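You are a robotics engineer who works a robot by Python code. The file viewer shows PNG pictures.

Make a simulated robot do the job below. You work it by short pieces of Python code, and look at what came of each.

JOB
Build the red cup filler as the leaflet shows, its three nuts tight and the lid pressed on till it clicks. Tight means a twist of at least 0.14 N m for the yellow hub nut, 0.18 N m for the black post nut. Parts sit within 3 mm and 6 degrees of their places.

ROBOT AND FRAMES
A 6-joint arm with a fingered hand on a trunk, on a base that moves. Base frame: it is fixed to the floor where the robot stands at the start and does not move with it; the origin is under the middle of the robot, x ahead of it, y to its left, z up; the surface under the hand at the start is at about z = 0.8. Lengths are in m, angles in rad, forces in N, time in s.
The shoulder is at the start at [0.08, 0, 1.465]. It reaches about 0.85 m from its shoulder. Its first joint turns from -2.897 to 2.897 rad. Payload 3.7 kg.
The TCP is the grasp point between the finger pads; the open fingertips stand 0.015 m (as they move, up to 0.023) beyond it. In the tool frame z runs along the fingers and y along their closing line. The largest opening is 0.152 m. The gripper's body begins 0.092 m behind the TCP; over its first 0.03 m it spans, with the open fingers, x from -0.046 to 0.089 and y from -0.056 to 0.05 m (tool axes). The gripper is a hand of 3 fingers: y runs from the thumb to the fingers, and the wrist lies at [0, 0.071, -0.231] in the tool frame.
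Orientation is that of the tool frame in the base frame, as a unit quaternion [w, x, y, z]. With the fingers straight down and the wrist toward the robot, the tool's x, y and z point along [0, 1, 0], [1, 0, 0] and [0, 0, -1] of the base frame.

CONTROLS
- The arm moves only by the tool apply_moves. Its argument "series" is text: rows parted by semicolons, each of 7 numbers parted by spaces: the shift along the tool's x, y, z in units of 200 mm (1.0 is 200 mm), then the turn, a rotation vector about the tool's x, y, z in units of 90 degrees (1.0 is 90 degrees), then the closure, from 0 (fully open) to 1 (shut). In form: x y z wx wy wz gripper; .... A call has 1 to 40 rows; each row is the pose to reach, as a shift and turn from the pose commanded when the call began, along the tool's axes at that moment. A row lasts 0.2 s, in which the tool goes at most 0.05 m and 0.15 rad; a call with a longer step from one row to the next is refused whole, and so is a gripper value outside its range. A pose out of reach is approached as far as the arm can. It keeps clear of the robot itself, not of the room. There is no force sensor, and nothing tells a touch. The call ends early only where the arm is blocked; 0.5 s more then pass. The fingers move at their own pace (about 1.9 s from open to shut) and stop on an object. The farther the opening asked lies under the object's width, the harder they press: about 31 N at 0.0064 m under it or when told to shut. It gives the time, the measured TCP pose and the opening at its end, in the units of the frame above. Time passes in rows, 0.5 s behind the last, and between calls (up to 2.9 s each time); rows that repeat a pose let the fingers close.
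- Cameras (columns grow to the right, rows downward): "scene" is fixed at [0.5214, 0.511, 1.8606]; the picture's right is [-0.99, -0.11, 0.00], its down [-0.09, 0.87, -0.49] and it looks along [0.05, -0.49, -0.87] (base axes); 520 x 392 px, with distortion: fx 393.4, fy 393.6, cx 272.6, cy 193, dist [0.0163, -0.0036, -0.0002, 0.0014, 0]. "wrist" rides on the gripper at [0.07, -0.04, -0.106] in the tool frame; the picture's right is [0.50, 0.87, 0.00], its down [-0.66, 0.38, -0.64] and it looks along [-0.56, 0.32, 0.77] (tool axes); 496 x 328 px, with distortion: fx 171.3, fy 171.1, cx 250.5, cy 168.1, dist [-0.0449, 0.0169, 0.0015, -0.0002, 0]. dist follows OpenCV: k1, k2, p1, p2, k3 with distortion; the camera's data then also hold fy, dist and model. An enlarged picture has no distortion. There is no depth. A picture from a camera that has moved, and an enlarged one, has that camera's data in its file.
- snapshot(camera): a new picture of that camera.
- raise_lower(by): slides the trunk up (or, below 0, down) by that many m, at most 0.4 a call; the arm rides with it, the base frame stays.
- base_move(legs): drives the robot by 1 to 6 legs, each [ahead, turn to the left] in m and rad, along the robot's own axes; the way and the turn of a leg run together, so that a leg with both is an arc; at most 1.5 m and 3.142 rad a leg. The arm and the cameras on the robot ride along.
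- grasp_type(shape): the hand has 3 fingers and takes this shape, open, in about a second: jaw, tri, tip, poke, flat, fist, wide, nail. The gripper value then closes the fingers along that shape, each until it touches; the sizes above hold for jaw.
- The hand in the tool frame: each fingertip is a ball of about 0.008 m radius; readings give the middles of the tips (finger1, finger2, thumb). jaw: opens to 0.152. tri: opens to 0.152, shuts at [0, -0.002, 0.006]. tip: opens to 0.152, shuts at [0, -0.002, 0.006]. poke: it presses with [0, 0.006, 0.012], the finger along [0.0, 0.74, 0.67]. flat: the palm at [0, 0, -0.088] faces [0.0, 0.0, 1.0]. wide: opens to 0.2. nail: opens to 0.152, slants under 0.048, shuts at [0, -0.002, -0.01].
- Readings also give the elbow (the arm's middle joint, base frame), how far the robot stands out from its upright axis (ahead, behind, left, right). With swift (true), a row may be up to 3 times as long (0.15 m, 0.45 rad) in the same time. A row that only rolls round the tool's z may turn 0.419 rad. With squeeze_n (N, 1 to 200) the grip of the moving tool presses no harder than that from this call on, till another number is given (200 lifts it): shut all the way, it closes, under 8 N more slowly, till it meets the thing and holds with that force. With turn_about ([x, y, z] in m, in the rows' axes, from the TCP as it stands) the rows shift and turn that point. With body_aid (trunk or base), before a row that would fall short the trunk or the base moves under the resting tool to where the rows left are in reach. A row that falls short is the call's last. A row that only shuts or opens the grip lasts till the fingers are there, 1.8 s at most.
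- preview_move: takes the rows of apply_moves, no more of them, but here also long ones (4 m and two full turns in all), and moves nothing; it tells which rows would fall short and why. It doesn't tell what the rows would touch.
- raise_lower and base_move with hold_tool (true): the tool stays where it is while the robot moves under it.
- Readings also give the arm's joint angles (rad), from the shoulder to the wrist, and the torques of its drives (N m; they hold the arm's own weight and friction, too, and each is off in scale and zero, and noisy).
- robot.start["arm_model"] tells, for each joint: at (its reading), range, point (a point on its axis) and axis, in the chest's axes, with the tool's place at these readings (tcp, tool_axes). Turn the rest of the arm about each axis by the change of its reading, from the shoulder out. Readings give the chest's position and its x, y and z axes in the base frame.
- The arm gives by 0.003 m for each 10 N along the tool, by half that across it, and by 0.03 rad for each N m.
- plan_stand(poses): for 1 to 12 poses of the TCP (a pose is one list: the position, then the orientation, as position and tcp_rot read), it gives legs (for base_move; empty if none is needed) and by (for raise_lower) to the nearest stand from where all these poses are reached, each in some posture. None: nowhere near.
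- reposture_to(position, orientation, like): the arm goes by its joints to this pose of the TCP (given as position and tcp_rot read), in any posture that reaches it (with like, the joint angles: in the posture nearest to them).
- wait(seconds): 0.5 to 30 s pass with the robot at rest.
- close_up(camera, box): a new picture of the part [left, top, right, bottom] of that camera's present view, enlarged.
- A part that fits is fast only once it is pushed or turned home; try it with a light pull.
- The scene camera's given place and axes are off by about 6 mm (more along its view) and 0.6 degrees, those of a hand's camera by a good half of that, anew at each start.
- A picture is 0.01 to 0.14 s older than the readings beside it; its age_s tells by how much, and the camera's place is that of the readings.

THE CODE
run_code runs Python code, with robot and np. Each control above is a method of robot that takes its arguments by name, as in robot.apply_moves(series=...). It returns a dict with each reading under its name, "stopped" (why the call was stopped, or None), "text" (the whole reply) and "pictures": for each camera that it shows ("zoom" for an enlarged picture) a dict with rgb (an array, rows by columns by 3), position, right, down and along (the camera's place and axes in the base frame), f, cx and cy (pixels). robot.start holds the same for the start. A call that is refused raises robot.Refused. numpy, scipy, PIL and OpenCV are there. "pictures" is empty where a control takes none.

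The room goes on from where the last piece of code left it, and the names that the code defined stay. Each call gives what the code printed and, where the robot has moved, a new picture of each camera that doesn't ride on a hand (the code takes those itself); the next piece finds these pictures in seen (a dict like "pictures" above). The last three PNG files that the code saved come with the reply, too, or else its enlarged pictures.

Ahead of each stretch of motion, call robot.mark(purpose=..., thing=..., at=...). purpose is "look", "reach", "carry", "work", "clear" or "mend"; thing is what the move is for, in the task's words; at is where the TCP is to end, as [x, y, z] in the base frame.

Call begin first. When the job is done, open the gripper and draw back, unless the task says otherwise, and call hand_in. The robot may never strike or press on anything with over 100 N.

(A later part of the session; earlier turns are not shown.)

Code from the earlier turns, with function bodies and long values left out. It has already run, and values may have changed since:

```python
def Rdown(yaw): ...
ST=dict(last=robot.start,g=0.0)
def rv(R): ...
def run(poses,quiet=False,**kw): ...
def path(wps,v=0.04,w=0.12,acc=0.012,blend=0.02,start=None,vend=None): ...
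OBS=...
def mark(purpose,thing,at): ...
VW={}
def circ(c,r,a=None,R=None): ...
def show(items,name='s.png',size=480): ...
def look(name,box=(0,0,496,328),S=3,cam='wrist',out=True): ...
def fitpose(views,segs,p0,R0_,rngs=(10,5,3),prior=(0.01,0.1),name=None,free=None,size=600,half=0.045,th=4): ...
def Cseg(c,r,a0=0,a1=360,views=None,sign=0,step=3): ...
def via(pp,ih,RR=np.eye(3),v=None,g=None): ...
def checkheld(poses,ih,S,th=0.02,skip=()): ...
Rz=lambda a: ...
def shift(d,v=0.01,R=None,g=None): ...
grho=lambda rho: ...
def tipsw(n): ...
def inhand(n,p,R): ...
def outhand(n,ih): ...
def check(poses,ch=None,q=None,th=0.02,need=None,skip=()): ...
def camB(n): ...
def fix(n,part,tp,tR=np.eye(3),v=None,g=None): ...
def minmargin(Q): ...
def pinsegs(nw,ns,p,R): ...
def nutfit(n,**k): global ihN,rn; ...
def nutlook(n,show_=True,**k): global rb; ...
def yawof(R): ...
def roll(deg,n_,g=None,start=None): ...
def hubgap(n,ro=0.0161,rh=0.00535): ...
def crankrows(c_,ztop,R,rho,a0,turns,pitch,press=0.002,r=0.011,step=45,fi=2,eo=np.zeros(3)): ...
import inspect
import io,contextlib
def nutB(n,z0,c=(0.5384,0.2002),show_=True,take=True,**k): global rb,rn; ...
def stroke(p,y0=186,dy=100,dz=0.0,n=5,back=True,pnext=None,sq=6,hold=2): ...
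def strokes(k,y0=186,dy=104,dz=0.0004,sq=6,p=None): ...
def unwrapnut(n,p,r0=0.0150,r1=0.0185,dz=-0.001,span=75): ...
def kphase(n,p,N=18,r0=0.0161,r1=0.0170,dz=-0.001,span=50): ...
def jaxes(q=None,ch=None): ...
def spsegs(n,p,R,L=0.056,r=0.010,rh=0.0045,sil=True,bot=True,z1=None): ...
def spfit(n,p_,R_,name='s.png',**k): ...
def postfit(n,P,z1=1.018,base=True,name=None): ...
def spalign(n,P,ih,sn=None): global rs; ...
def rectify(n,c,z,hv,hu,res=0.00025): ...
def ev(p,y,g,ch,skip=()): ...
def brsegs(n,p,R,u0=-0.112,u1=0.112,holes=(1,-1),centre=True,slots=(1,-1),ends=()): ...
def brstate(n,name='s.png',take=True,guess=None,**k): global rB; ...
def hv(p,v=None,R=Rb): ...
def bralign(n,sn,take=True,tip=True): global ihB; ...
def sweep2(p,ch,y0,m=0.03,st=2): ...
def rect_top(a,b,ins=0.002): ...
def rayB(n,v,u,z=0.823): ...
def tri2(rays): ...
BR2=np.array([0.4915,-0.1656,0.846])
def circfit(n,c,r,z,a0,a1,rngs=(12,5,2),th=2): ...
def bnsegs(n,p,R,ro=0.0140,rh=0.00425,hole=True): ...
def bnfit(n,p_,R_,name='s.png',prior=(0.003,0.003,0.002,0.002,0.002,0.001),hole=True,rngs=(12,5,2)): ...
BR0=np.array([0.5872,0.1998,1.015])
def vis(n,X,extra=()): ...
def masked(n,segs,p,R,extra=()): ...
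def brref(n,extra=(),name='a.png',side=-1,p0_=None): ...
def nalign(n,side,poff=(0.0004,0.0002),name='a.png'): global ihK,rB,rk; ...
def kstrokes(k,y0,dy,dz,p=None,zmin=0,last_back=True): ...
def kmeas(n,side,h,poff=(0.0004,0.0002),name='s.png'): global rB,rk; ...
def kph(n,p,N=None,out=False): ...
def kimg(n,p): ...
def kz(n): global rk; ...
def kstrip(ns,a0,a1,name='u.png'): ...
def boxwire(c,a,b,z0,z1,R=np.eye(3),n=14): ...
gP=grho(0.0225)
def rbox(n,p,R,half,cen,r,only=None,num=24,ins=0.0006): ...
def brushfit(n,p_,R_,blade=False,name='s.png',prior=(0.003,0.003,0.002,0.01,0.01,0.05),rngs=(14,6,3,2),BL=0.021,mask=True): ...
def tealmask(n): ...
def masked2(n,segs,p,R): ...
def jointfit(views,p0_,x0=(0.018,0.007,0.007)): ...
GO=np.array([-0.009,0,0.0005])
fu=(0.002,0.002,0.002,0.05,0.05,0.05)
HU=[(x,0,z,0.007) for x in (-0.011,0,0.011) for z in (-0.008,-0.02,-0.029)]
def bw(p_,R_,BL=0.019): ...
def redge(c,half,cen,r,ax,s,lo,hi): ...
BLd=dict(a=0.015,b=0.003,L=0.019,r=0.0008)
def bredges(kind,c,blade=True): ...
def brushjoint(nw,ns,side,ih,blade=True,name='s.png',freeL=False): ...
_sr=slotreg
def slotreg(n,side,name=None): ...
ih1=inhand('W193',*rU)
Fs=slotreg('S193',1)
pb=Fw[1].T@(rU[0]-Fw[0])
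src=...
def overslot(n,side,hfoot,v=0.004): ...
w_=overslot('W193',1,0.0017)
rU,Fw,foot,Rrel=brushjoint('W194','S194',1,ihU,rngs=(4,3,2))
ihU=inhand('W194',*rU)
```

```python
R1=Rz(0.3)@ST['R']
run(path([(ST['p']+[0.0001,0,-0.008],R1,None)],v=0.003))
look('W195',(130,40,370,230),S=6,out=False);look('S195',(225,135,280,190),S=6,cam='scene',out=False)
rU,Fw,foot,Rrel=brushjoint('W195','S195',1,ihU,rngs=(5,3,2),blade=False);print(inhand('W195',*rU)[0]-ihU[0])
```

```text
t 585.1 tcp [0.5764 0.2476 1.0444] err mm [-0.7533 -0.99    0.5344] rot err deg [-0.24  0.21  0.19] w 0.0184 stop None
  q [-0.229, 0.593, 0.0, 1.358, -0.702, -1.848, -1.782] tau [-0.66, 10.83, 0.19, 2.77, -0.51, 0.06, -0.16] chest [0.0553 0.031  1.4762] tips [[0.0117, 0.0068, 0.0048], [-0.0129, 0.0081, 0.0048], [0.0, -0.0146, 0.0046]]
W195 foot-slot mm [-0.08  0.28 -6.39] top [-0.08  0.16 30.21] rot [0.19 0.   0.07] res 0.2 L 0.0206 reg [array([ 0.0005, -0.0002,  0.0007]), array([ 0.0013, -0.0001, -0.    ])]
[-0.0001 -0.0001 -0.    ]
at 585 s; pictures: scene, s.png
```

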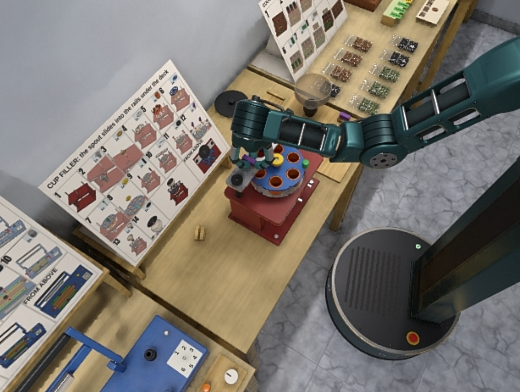

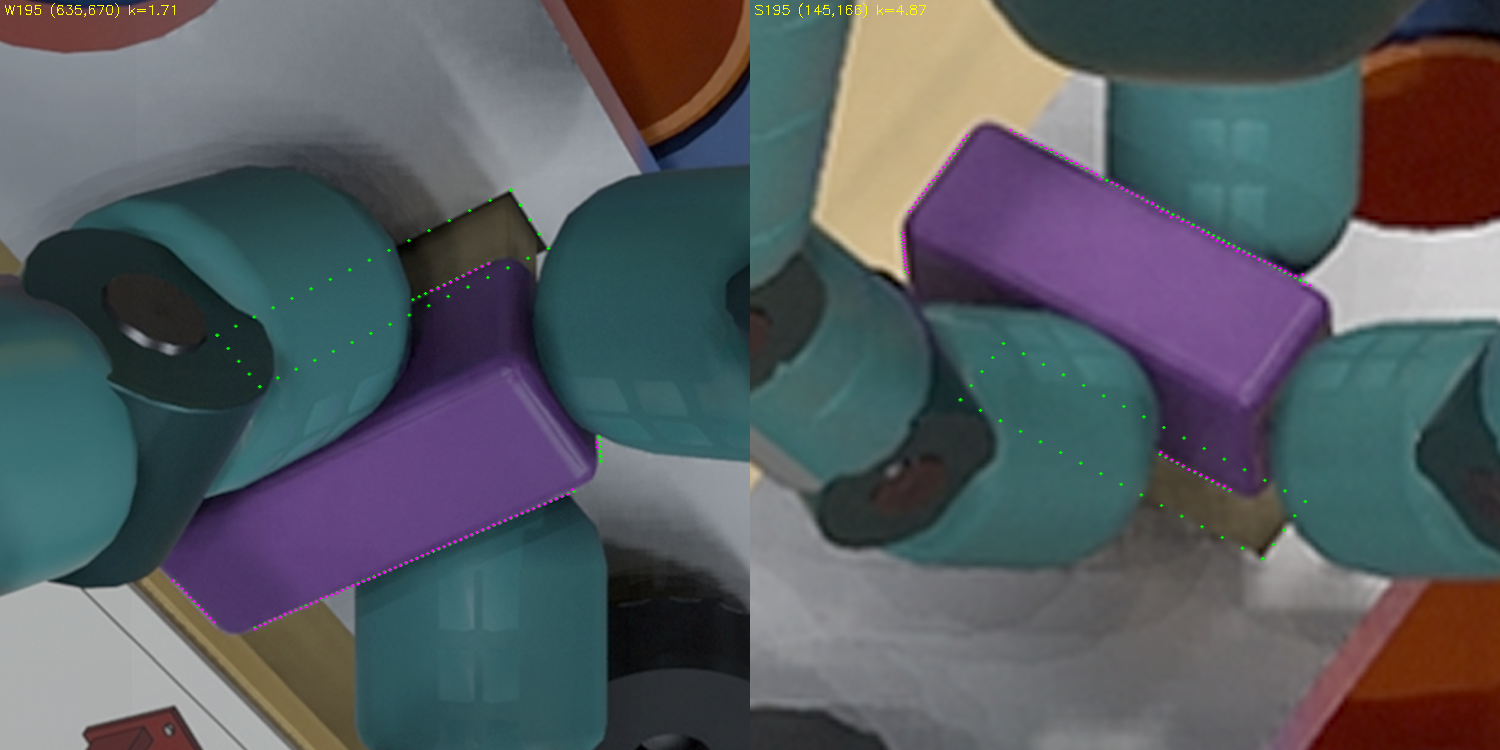

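```python
run(path([shift([0,-0.0001,-0.0146])],v=0.004))
look('W196',(130,40,370,230),S=6,out=False);look('S196',(225,135,280,190),S=6,cam='scene',out=False)
def slotreg2(n,side):
    p_=BR0+[0.001,0,0.0005*(VW[n]['cam']=='wrist')];R_=Rz(-0.15);y=side*0.048
    if VW[n]['cam']=='wrist':
        sg=masked2(n,[s[:3]+(-1,) for s in brsegs(n,p_,R_,u0=y-0.065,u1=y-0.015,holes=(),slots=(),centre=False,ends=(-1,) if side<0 else ())]+([Cseg([0,0,0],0.0184,step=4,sign=1)] if side>0 else []),p_,R_)
        with contextlib.redirect_stdout(io.StringIO()): return fitpose([n],sg,p_,R_,rngs=(20,8,4,2),prior=(0.003,0.003,0.002,0.001,0.001,0.003),th=3)
    return SREG[side]
SREG={1:slotreg('S195',1)}
slotreg1=slotreg;slotreg=slotreg2
rU,Fw,foot,Rrel=brushjoint('W196','S196',1,ihU,rngs=(5,3,2),blade=False);print(inhand('W196',*rU)[0]-ihU[0])
slotreg=slotreg1
```

```text
t 586.0 tcp [0.5782 0.2488 1.0296] err mm [0.9843 0.3552 0.3344] rot err deg [-0.24  0.21  0.19] w 0.0172 stop None
  q [-0.229, 0.583, 0.0, 1.321, -0.695, -1.812, -1.751] tau [0.39, 10.29, 0.23, 2.72, -0.5, 0.31, -0.12] chest [0.055  0.0311 1.4762] tips [[0.0106, 0.006, 0.004], [-0.011, 0.0063, 0.0038], [0.0004, -0.0131, 0.0042]]
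W196 foot-slot mm [ -0.01  -0.32 -20.47] top [ 0.28  0.05 16.13] rot [-0.59  0.45 -0.36] res 0.25 L 0.0206 reg [array([0.0013, 0.0004, 0.0001]), array([ 0.0013, -0.0001, -0.    ])]
[-0.0003 -0.0005 -0.0002]
at 586 s; pictures: scene, s.png
```

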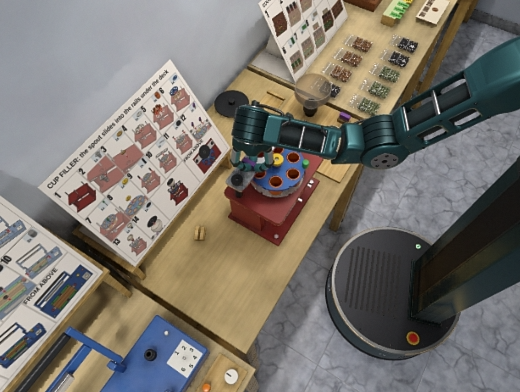

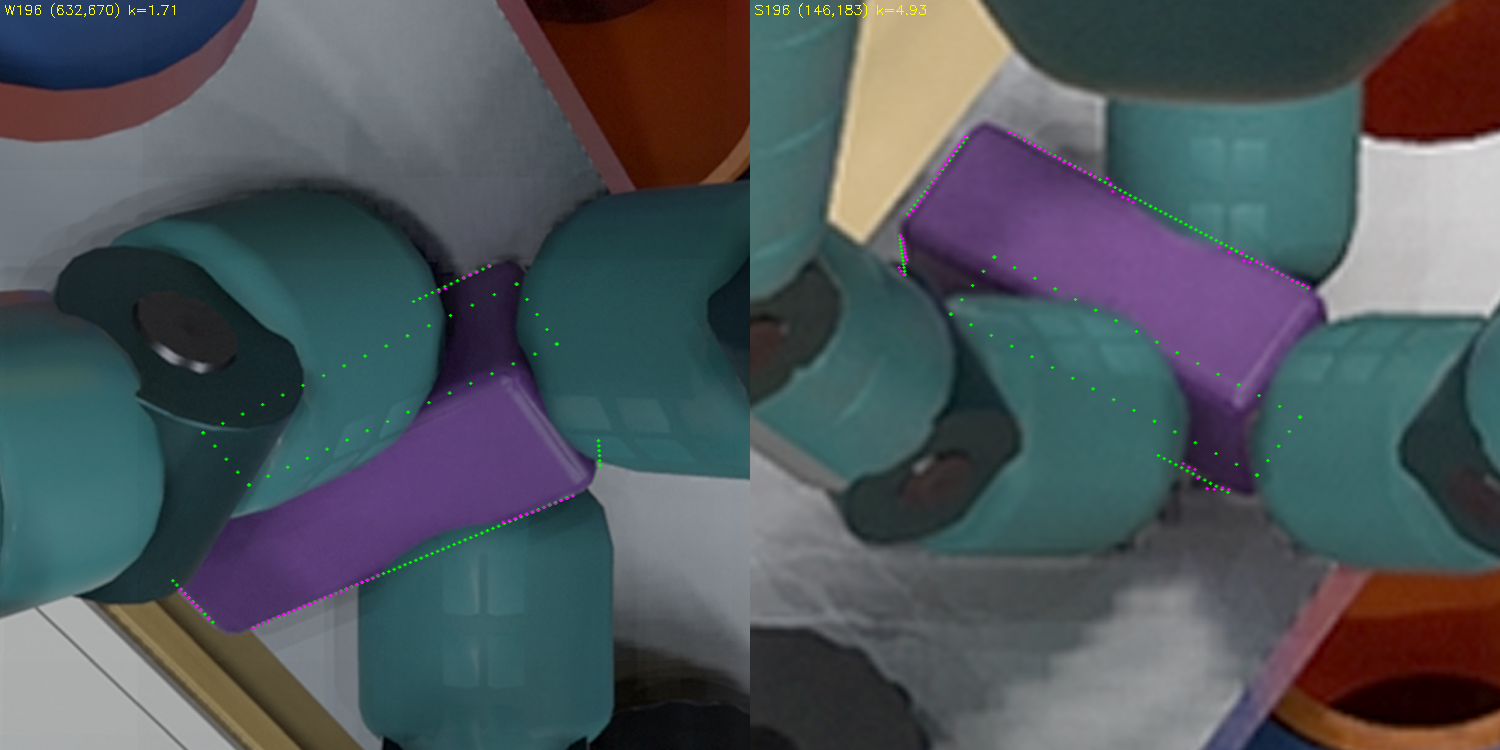

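```python
OBS.pop('br1');OBS['brL']=('b',[0.5695,0.2408,1.015],[0.606,0.255,1.031])
p0=ST['p'].copy();ps0=[(p0,ST['R'],gP)]
ps=path([(p0+[0,0,0.028],Rdown(122),gP,0.015)],start=ps0[-1])
mark('clear','purple brush',p0+[0,0,0.03]);run(ps0+ps,quiet=True)
look('W197',(130,40,370,230),S=6,out=False);Fw=slotreg2('W197',1)
r_=brushfit('W197',Fw[0]+Fw[1]@[0,0.048,0.016],Fw[1],prior=(0.0005,0.0005,0.002,0.02,0.02,0.02),name='a.png');print('brush in bridge frame',Fw[1].T@(r_[0]-Fw[0]))
off=np.array([0.0003,0.0015,0])
ps=path([(np.array([0.55,0.19,1.068]),Rdown(132),gP),(np.array([0.49,-0.04,1.04]),Rdown(124),gP),(BR2+GO+off+[0,0.008,0.13],Rdown(120),gP),(BR2+GO+off+[0,0,0.026],Rdown(120),gP,0.025)],v=0.045,blend=0.025)
Q=check(ps,need=0.004);print(minmargin(Q),len(ps));assert minmargin(Q)>0.02
mark('reach','second purple brush',BR2+GO);run(ps)
look('W198',(170,70,330,210),S=6,out=False);rU=brushfit('W198',BR2+[0.001,0.0005,0],np.eye(3),prior=(0.003,0.003,0.002,0.002,0.002,0.05));tp,tR=tipsw('W198');print('tcp in part',rU[1].T@(tp-rU[0]),yawof(rU[1].T@tR))
```

```text
fit [0.5898 0.2482 1.0312] rot deg [ 0.68 -0.05 -1.31] med res 0.1 n 85
brush in bridge frame [0.0005 0.0481 0.0158]
rows 17 ik err 2e-05 limit margin 0.135 max step 0.15 end q [ 0.78  0.17  0.    1.37 -0.44 -0.98 -2.42]
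  near: {'br2': (14.4, 16, 'fing'), 'brL': (13.2, 0, 'fing')}
0.13456552843648173 17
t 591.8 tcp [ 0.4835 -0.1643  0.874 ] err mm [ 0.7473 -0.1524  1.5   ] rot err deg [0. 0. 0.] w 0.029 stop None
  q [0.775, 0.176, 0.0, 1.372, -0.44, -0.986, -2.419] tau [0.89, 6.2, 0.08, 3.29, -0.43, 0.45, -0.11] chest [0.0552 0.0307 1.4762] tips [[0.0192, 0.0107, 0.0063], [-0.0185, 0.011, 0.0061], [0.0002, -0.0241, 0.0066]]
fit [ 0.493  -0.1653  0.8463] rot deg [-0.    0.    0.03] med res 0.15 n 94
tcp in part [-0.0093 -0.0003  0.0273] 119.98351140391223
at 592 s; pictures: scene, a.png, s.png
```

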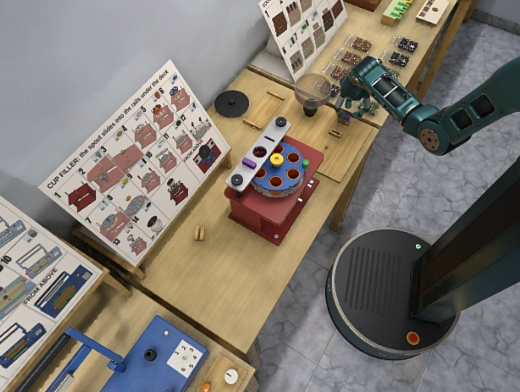

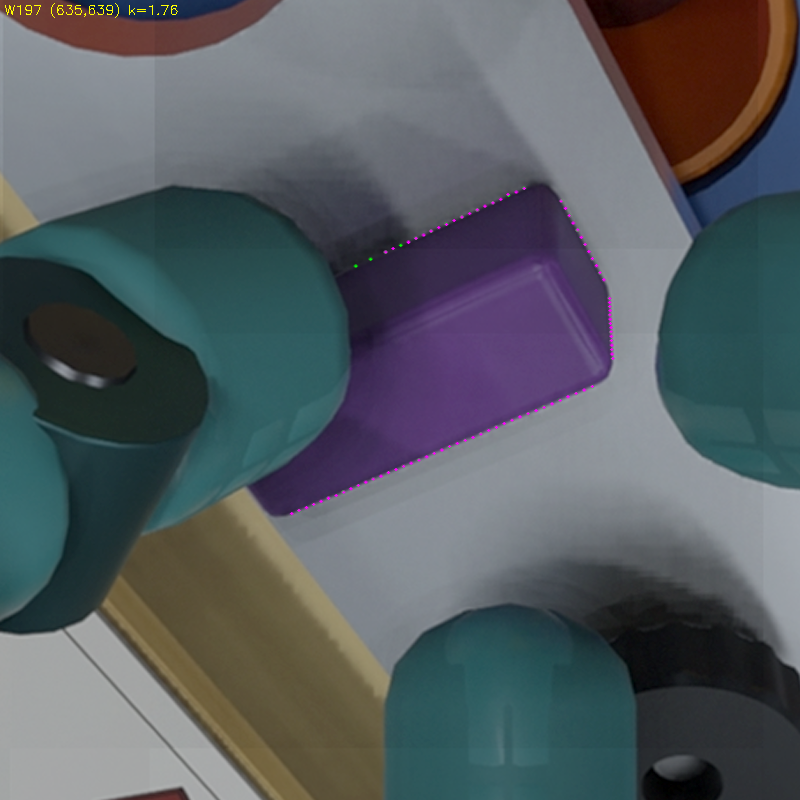

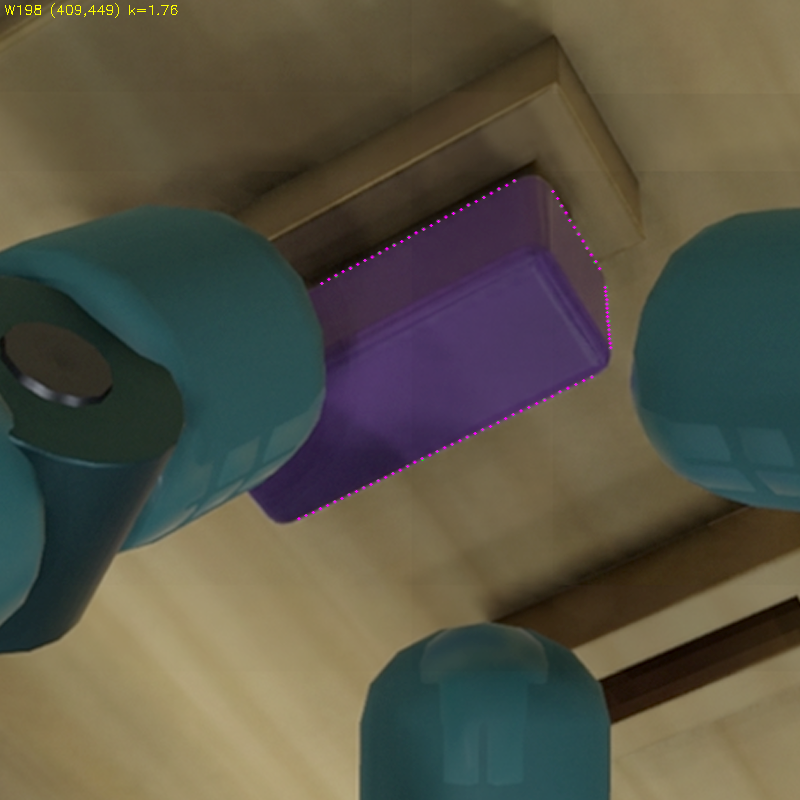

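```python
d=rU[0]+[-0.0097,0,0.0005]-tp;print(d)
ps=path([shift([d[0],d[1],-0.010],0.012),shift(d,0.008)],blend=0.004);pg=ps[-1][0];Rg=ST['R']
run(ps+[(pg,Rg,gP),(pg,Rg,grho(0.0175)),(pg,Rg,0.98),(pg,Rg,0.98),(pg,Rg,0.98)],squeeze_n=8)
look('W199',(170,80,330,220),S=6,out=False);rU=brushfit('W199',*outhand('W199',ihU),prior=fu,name='a.png')
tp,tR=tipsw('W199');print('tcp in part',rU[1].T@(tp-rU[0]),yawof(rU[1].T@tR))
assert np.degrees(np.linalg.norm(rv(rU[1])))<6
mark('carry','second purple brush',BR0+[0,-0.048,0.016]+GO)
run(path([shift([0,0,0.025])],v=0.007))
look('W200',(170,80,330,220),S=6,out=False)
def brushW(n,ih,name='s.png',rngs=(10,5,3,2),prior=fu):
    p_,R_=outhand(n,ih);sg=[(X,N) for X,N in bredges('wrist',R_.T@(camB(n)-p_))]
    return fitpose([n],sg,p_,R_,rngs=rngs,prior=prior,th=2,name=name,half=0.035,size=800)
rU=brushW('W200',ihU);ihU2=inhand('W200',*rU);print(ihU2[0],ihU[0],np.degrees(rv(ihU2[1]@ihU[1].T)))
```

```text
[-0.0004  0.0003 -0.0268]
t 594.3 tcp [ 0.4841 -0.1648  0.8482] err mm [ 1.691  -1.0059  2.53  ] rot err deg [0. 0. 0.] w 0.0145 stop None
  q [0.775, 0.194, 0.0, 1.244, -0.476, -0.887, -2.358] tau [-0.13, 7.18, 0.26, 2.96, -0.41, 0.45, -0.12] chest [0.0553 0.0307 1.4762] tips [[0.013, 0.0085, 0.0046], [-0.0151, 0.0077, 0.0059], [-0.0001, -0.0144, 0.0055]]
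fit [ 0.4931 -0.1646  0.8481] rot deg [-2.58  1.38 -0.71] med res 0.14 n 27
tcp in part [-0.0093 -0.0011 -0.0015] 120.8909825448868
t 595.5 tcp [ 0.4832 -0.1643  0.8714] err mm [ 0.8104 -0.532   0.73  ] rot err deg [0. 0. 0.] w 0.0153 stop None
  q [0.773, 0.175, 0.0, 1.37, -0.443, -0.981, -2.414] tau [0.09, 7.49, 0.1, 3.21, -0.34, 0.42, -0.17] chest [0.0552 0.0307 1.4762] tips [[0.0133, 0.0072, 0.0052], [-0.0151, 0.0077, 0.0059], [-0.0001, -0.0144, 0.0055]]
fit [ 0.4957 -0.1636  0.8717] rot deg [-3.09  2.21  0.06] med res 0.19 n 103
[-0.0119 -0.0048 -0.0002] [-0.0097 -0.005  -0.0016] [-0.0073  2.3937 -0.4982]
at 596 s; pictures: scene, a.png, s.png
```

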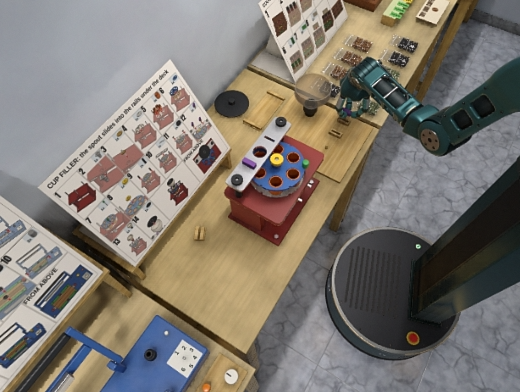

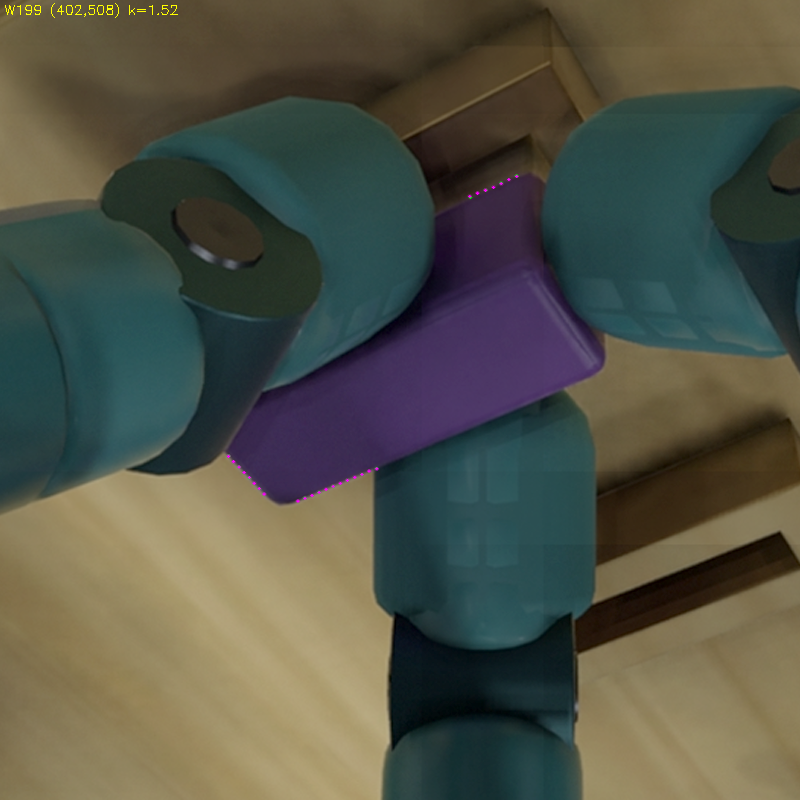

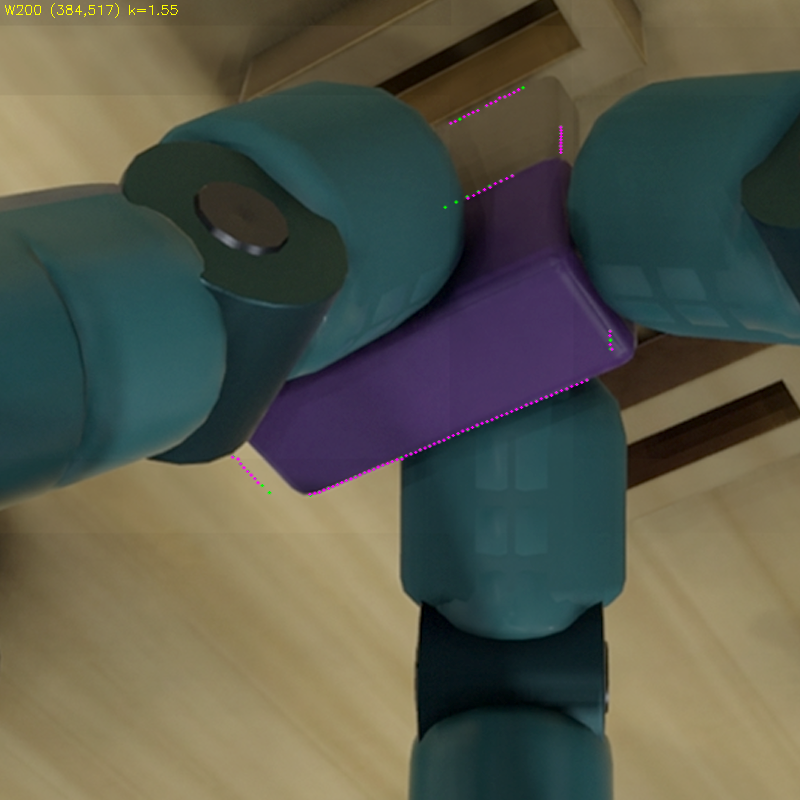

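```python
p_,R_=outhand('W200',ihU);ihg=inhand('W200',p_+R_@[-0.0015,0.0005,0],R_)
rU=brushW('W200',ihg,name='a.png',prior=(0.001,0.001,0.001,0.03,0.03,0.03));ihU=inhand('W200',*rU)
p0=ST['p'].copy();SR=BR0+[0.0008,-0.048,0]
tp,tR,_=via(SR+[0,0,0.0366+0.0065],ihU,Rz(-0.15))
ps=path([(p0+[-0.003,0.004,0.07],Rdown(120),None,0.03),(np.array([0.49,-0.07,1.04]),Rdown(124),None),(np.array([0.545,0.07,1.085]),Rdown(130),None),(tp+[-0.003,-0.008,0.018],Rz(4)@tR,None),(tp,tR,None,0.015)],v=0.04,acc=0.01,blend=0.02)
Q=check([(p,R,grho(0.015)) for p,R,g in ps],skip=('br2','hold2'),need=0.003);checkheld(ps,ihU,HU,skip=('br2','hold2'));print(minmargin(Q),len(ps));assert minmargin(Q)>0.02
run(ps)
def two(k): look('W%d'%k,(130,40,370,230),S=6,out=False);look('S%d'%k,(238,108,298,173),S=6,cam='scene',out=False)
two(201);_sr('W201',-1,'a.png');_sr('S201',-1,'b.png')
rU,Fw,foot,Rrel=brushjoint('W201','S201',-1,ihU,blade=False)
```

```text
fit [ 0.4931 -0.1637  0.872 ] rot deg [-3.04  1.44 -0.51] med res 0.17 n 116
rows 16 ik err 1e-05 limit margin 0.155 max step 0.12 end q [-0.03  0.47  0.    1.63 -0.67 -1.84 -2.01]
  near: {}
  held near: {'bridge': (np.float64(7.1), 15), 'nR': (np.float64(17.6), 11)}
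0.1545038059441841 16
t 599.2 tcp [0.5783 0.1504 1.0591] err mm [0.4144 0.2753 1.9141] rot err deg [-0.23  0.38  0.15] w 0.0138 stop None
  q [-0.03, 0.48, 0.0, 1.623, -0.672, -1.843, -2.019] tau [0.33, 9.43, -0.05, 2.4, -0.35, 0.34, -0.1] chest [0.0553 0.0311 1.4762] tips [[0.0121, 0.0075, 0.0047], [-0.0151, 0.0077, 0.0059], [-0.0001, -0.0144, 0.0055]]
fit [0.589  0.2    1.0155] rot deg [-0.01 -0.01 -0.23] med res 0.14 n 110
fit [0.5883 0.1996 1.015 ] rot deg [ 0.01  0.01 -0.11] med res 0.1 n 182
W201 foot-slot mm [-0.1   0.32  7.04] top [ 0.01 -1.12 43.62] rot [2.27 0.16 0.35] res 0.25 L 0.0206 reg [array([0.0018, 0.0002, 0.0005]), array([ 0.0011, -0.0002, -0.    ])]
at 599 s; pictures: scene, a.png, b.png, s.png
```

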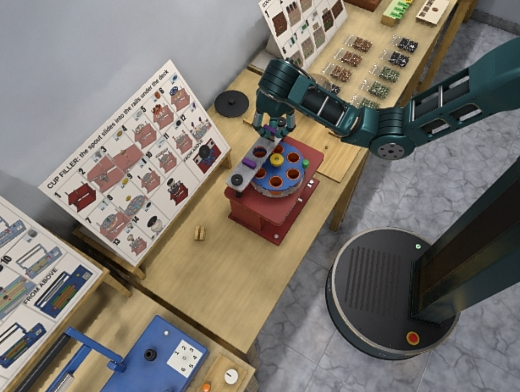

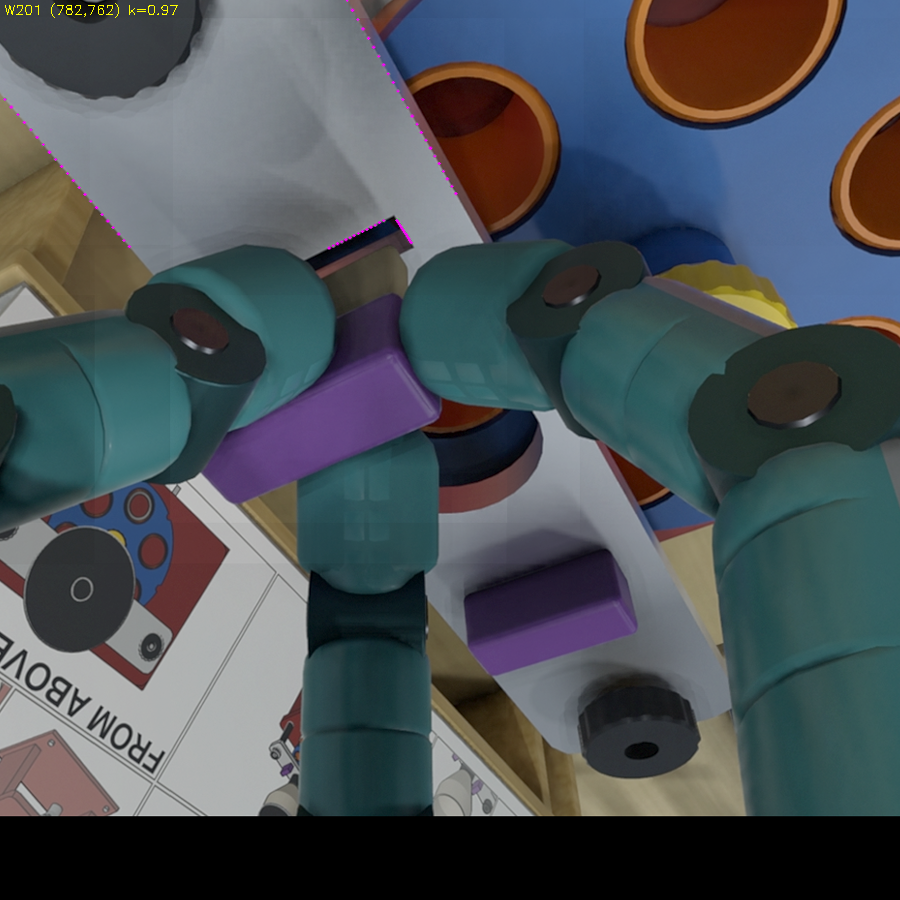

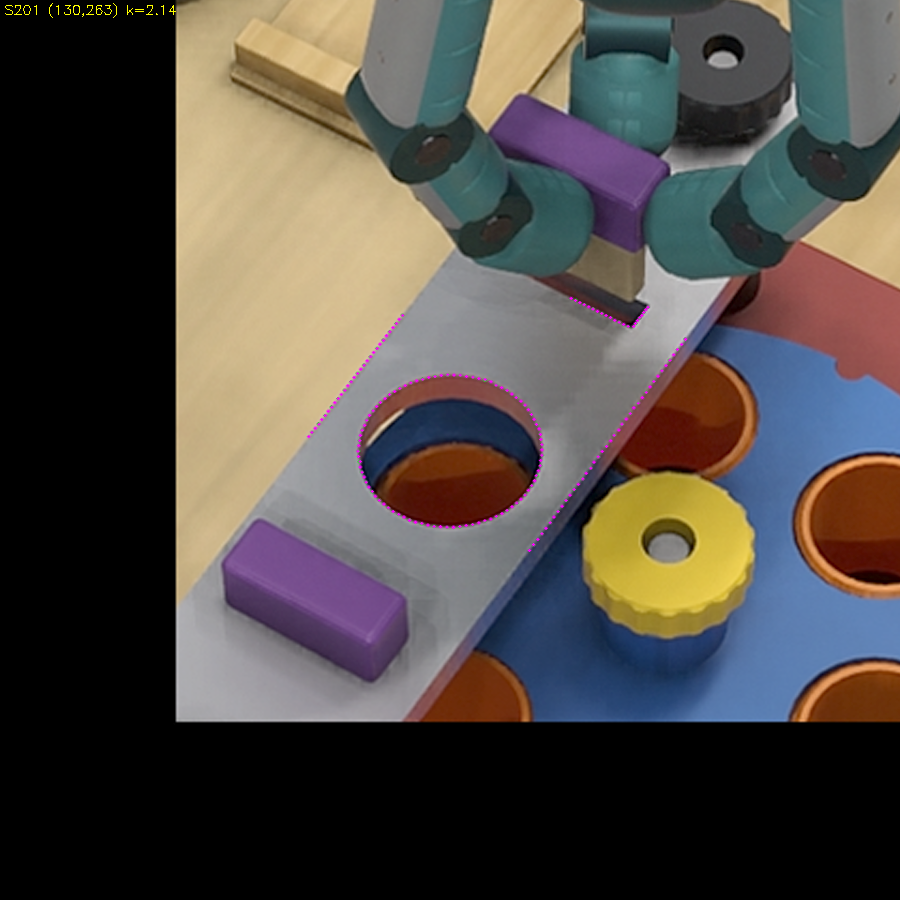

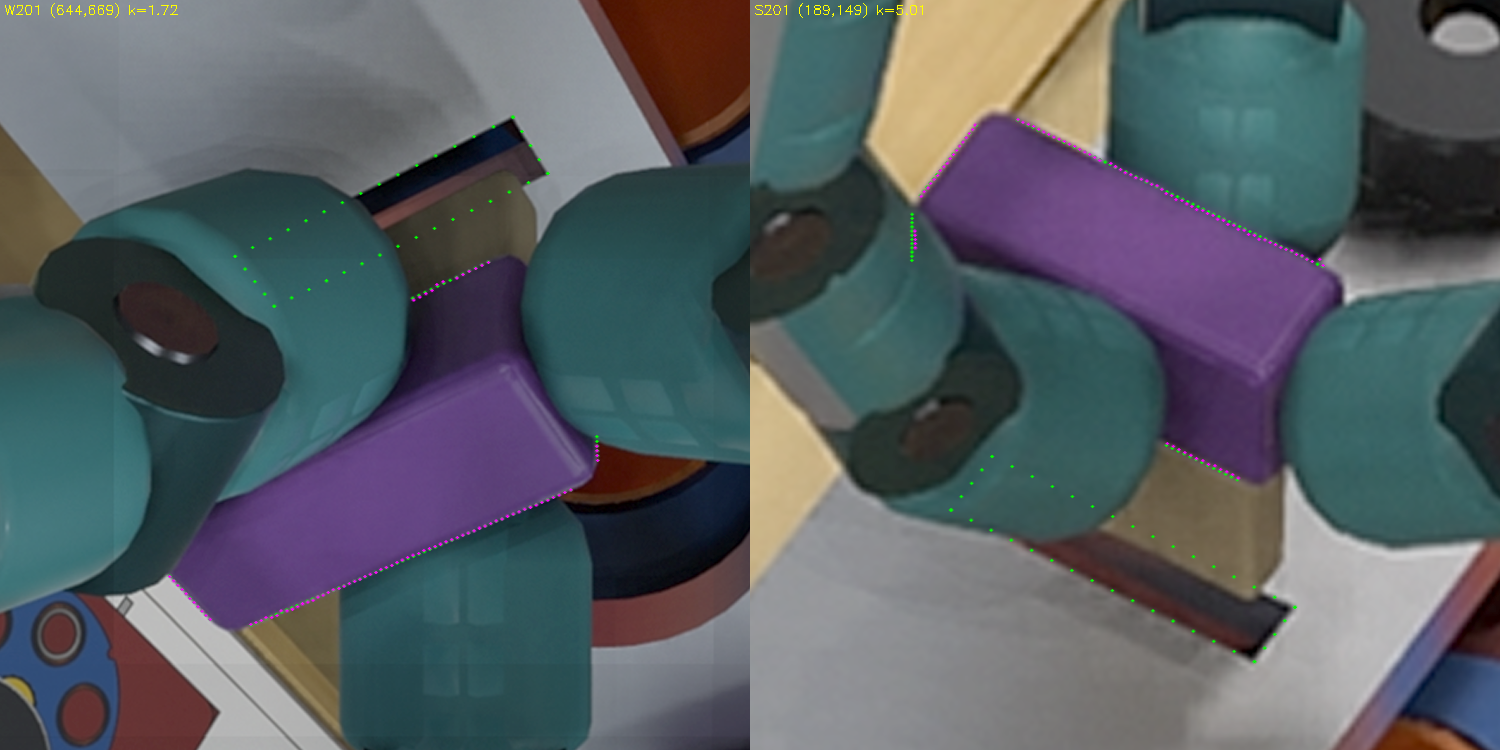

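```python
ihU=inhand('W201',*rU);rU,Fw,foot,Rrel=brushjoint('W201','S201',-1,ihU,rngs=(4,3,2),name=None);ihU=inhand('W201',*rU)
w_=overslot('W201',-1,0.0017);print(w_[0]-ST['p'])
run(path([w_],v=0.004,w=0.02));two(202)
rU,Fw,foot,Rrel=brushjoint('W202','S202',-1,ihU,rngs=(4,3,2));ihU=inhand('W202',*rU)
```

```text
W201 foot-slot mm [ 0.08 -0.18  6.98] top [-0.02 -1.   43.58] rot [ 1.28 -0.16  0.21] res 0.27 L 0.0206 reg [array([0.0018, 0.0002, 0.0005]), array([ 0.0011, -0.0002, -0.    ])]
[ 0.      0.001  -0.0052]
t 600.1 tcp [0.577  0.151  1.0538] err mm [-0.971  -0.1655  1.8291] rot err deg [-0.23 -0.06  0.22] w 0.0141 stop None
  q [-0.042, 0.475, 0.0, 1.602, -0.693, -1.831, -2.005] tau [0.04, 9.48, -0.1, 2.98, -0.52, 0.39, 0.01] chest [0.0553 0.031  1.4762] tips [[0.0121, 0.0075, 0.0047], [-0.0131, 0.0072, 0.0053], [-0.0001, -0.0144, 0.0055]]
W202 foot-slot mm [-0.07  0.11  1.6 ] top [-0.42 -0.53 38.2 ] rot [ 0.99 -0.54  0.08] res 0.29 L 0.0206 reg [array([0.0008, 0.0003, 0.0007]), array([ 0.0011, -0.0002, -0.    ])]
at 600 s; pictures: scene, s.png
```

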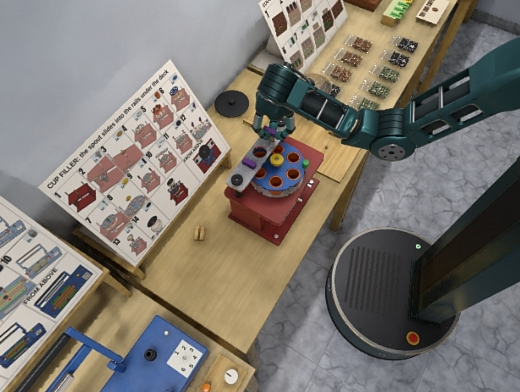

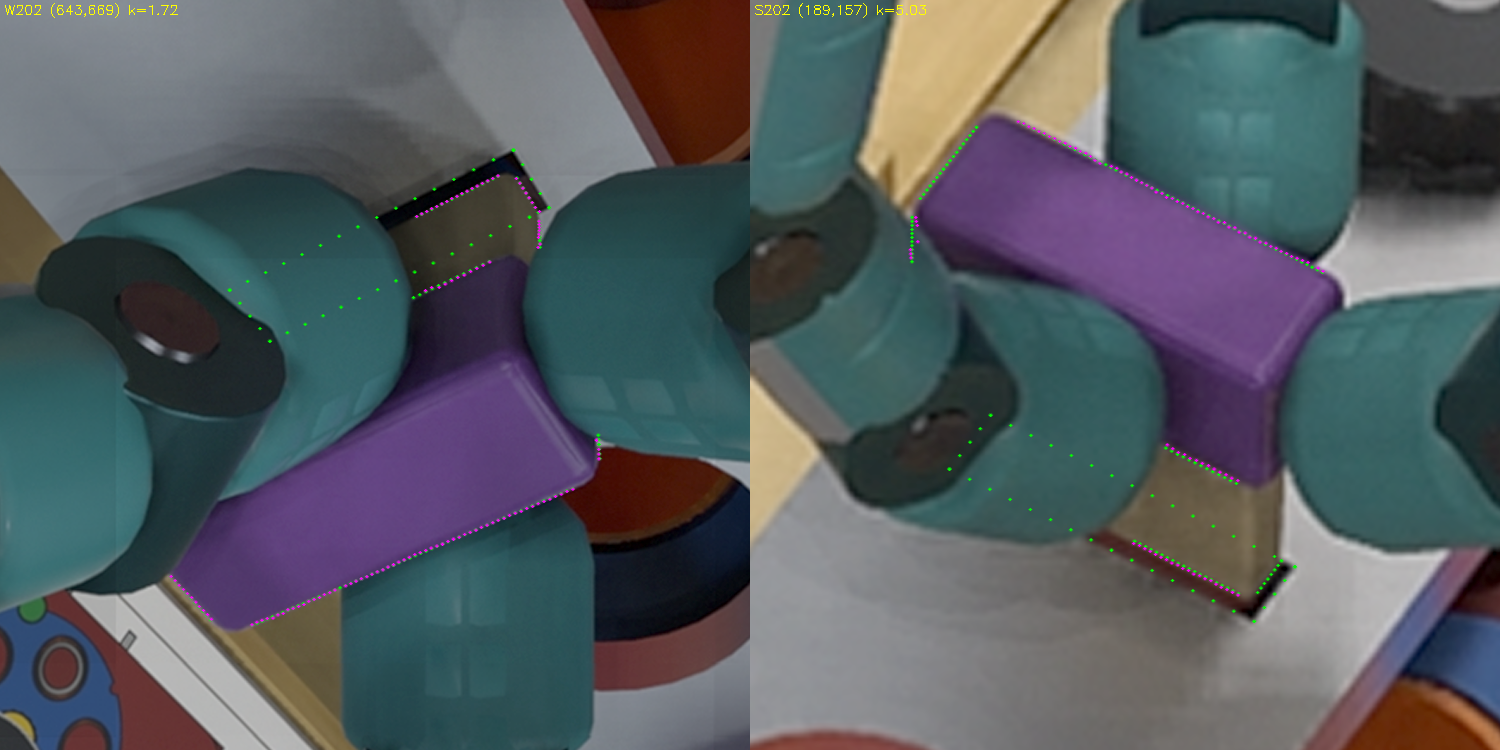

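```python
run(path([shift([0.0001,0,-0.008])],v=0.003));two(203)
rU,Fw,foot,Rrel=brushjoint('W203','S203',-1,ihU,rngs=(5,3,2),blade=False,name='a.png');dd=inhand('W203',*rU)[0]-ihU[0];print(dd)
assert foot[2]<-0.004 and abs(dd[2])<0.001
top=foot[2]+0.016+BLd['L'];SREG[-1]=slotreg('S203',-1)
run(path([shift([0.0,0.0002,-(top-0.016)-0.0002])],v=0.004));two(204)
slotreg=slotreg2
rU,Fw,foot,Rrel=brushjoint('W204','S204',-1,ihU,rngs=(5,3,2),blade=False);print(inhand('W204',*rU)[0]-ihU[0])
slotreg=slotreg1
```

```text
t 601.0 tcp [0.5764 0.1519 1.0443] err mm [-1.6239  0.7907  0.3291] rot err deg [-0.23 -0.06  0.22] w 0.0141 stop None
  q [-0.042, 0.468, 0.0, 1.583, -0.688, -1.808, -1.988] tau [-0.3, 10.02, 0.07, 3.05, -0.5, 0.22, -0.08] chest [0.0552 0.031  1.4762] tips [[0.0126, 0.0064, 0.0051], [-0.0131, 0.0072, 0.0053], [-0.0001, -0.0144, 0.0055]]
W203 foot-slot mm [-0.03 -0.04 -6.65] top [-0.2  -0.29 29.96] rot [ 0.4  -0.27  0.28] res 0.22 L 0.0206 reg [array([0.0006, 0.0008, 0.    ]), array([ 0.0011, -0.0002, -0.    ])]
[-0.0001  0.0001  0.0001]
t 602.0 tcp [0.578  0.1513 1.0296] err mm [-0.0308  0.0059 -0.2124] rot err deg [-0.23 -0.06  0.22] w 0.0123 stop None
  q [-0.042, 0.454, 0.0, 1.55, -0.681, -1.772, -1.957] tau [0.69, 9.18, 0.08, 2.94, -0.54, 0.3, -0.13] chest [0.0547 0.0313 1.4762] tips [[0.0085, 0.0055, 0.0044], [-0.0107, 0.0058, 0.0049], [0.0, -0.0115, 0.0049]]
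W204 foot-slot mm [  0.11  -1.93 -20.41] top [ 0.59  0.54 16.11] rot [-3.88  0.73 -0.32] res 0.21 L 0.0206 reg [array([ 0.0019,  0.0003, -0.0002]), array([ 0.0011, -0.0002, -0.    ])]
[-0.0012 -0.0003 -0.0002]
at 602 s; pictures: scene, a.png, s.png
```

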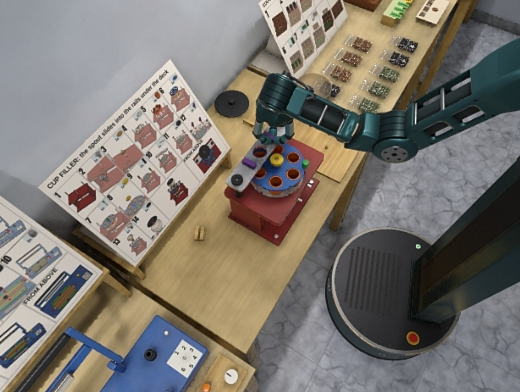

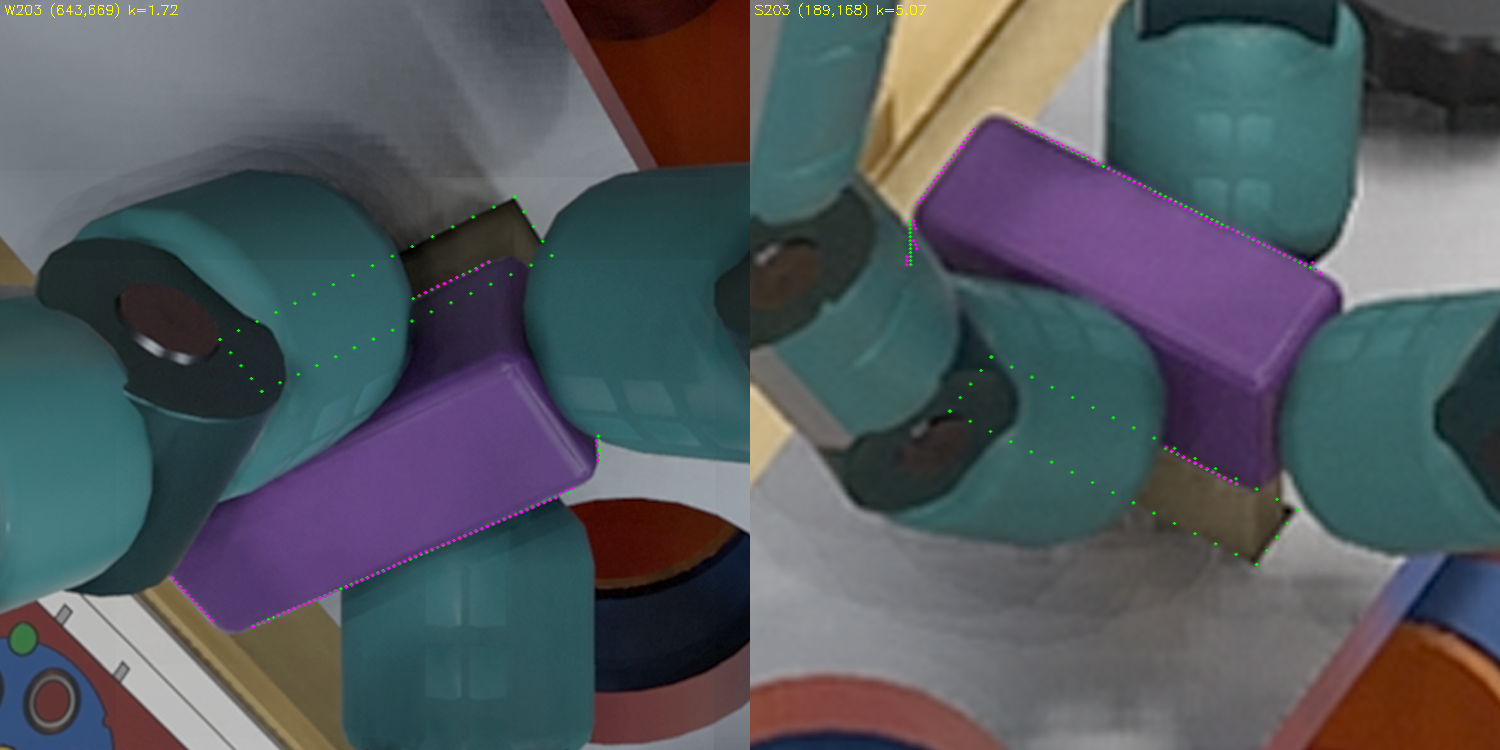

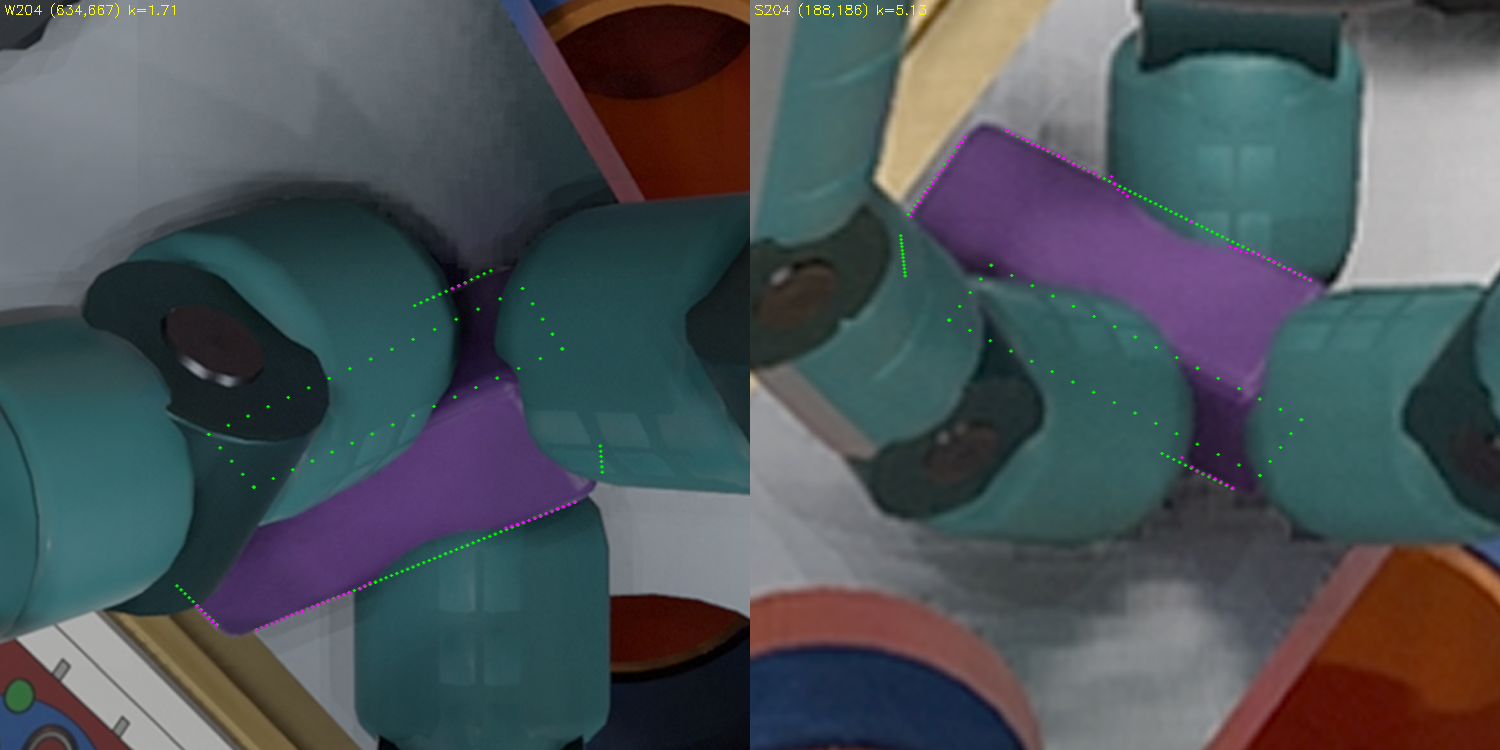

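```python
OBS.pop('br2');OBS['brR']=('b',[0.5695,0.1448,1.015],[0.606,0.159,1.031])
p0=ST['p'].copy();ps0=[(p0,ST['R'],gP)]
ps=path([(p0+[0,0,0.030],Rdown(122),gP,0.015)],start=ps0[-1])
mark('clear','second purple brush',p0+[0,0,0.03]);run(ps0+ps,quiet=True)
look('W205',(130,0,370,230),S=6,out=False);Fw=slotreg2('W205',-1)
r_=brushfit('W205',Fw[0]+Fw[1]@[0,-0.048,0.016],Fw[1],prior=(0.0005,0.0005,0.002,0.02,0.02,0.02),name='a.png');print('brush in bridge frame',Fw[1].T@(r_[0]-Fw[0]))
HPc=np.array([0.607,-0.1402])
look('S205',(285,65,345,125),S=6,cam='scene',out=False)
def hw(c,z0=0.811): return [circ(np.r_[c[:2],z0+h],r,np.radians(np.arange(0,360,6))) for h,r in ((0,0.01775),(0.022,0.0225),(0.0435,0.0225),(0.092,0.058),(0.124,0.058))]
show([(n,np.r_[HPc,0.87],0.085,hw(HPc)) for n in ('S78','S205','W144b')]+[(n,np.r_[HPc,0.835],0.04,hw(HPc)) for n in ('S78','W132','W175f')],'s.png',size=600)
```

```text
fit [0.5896 0.1526 1.0309] rot deg [ 0.4   0.06 -0.08] med res 0.12 n 87
brush in bridge frame [ 0.0007 -0.048   0.0152]
at 604 s; pictures: scene, a.png, s.png
```

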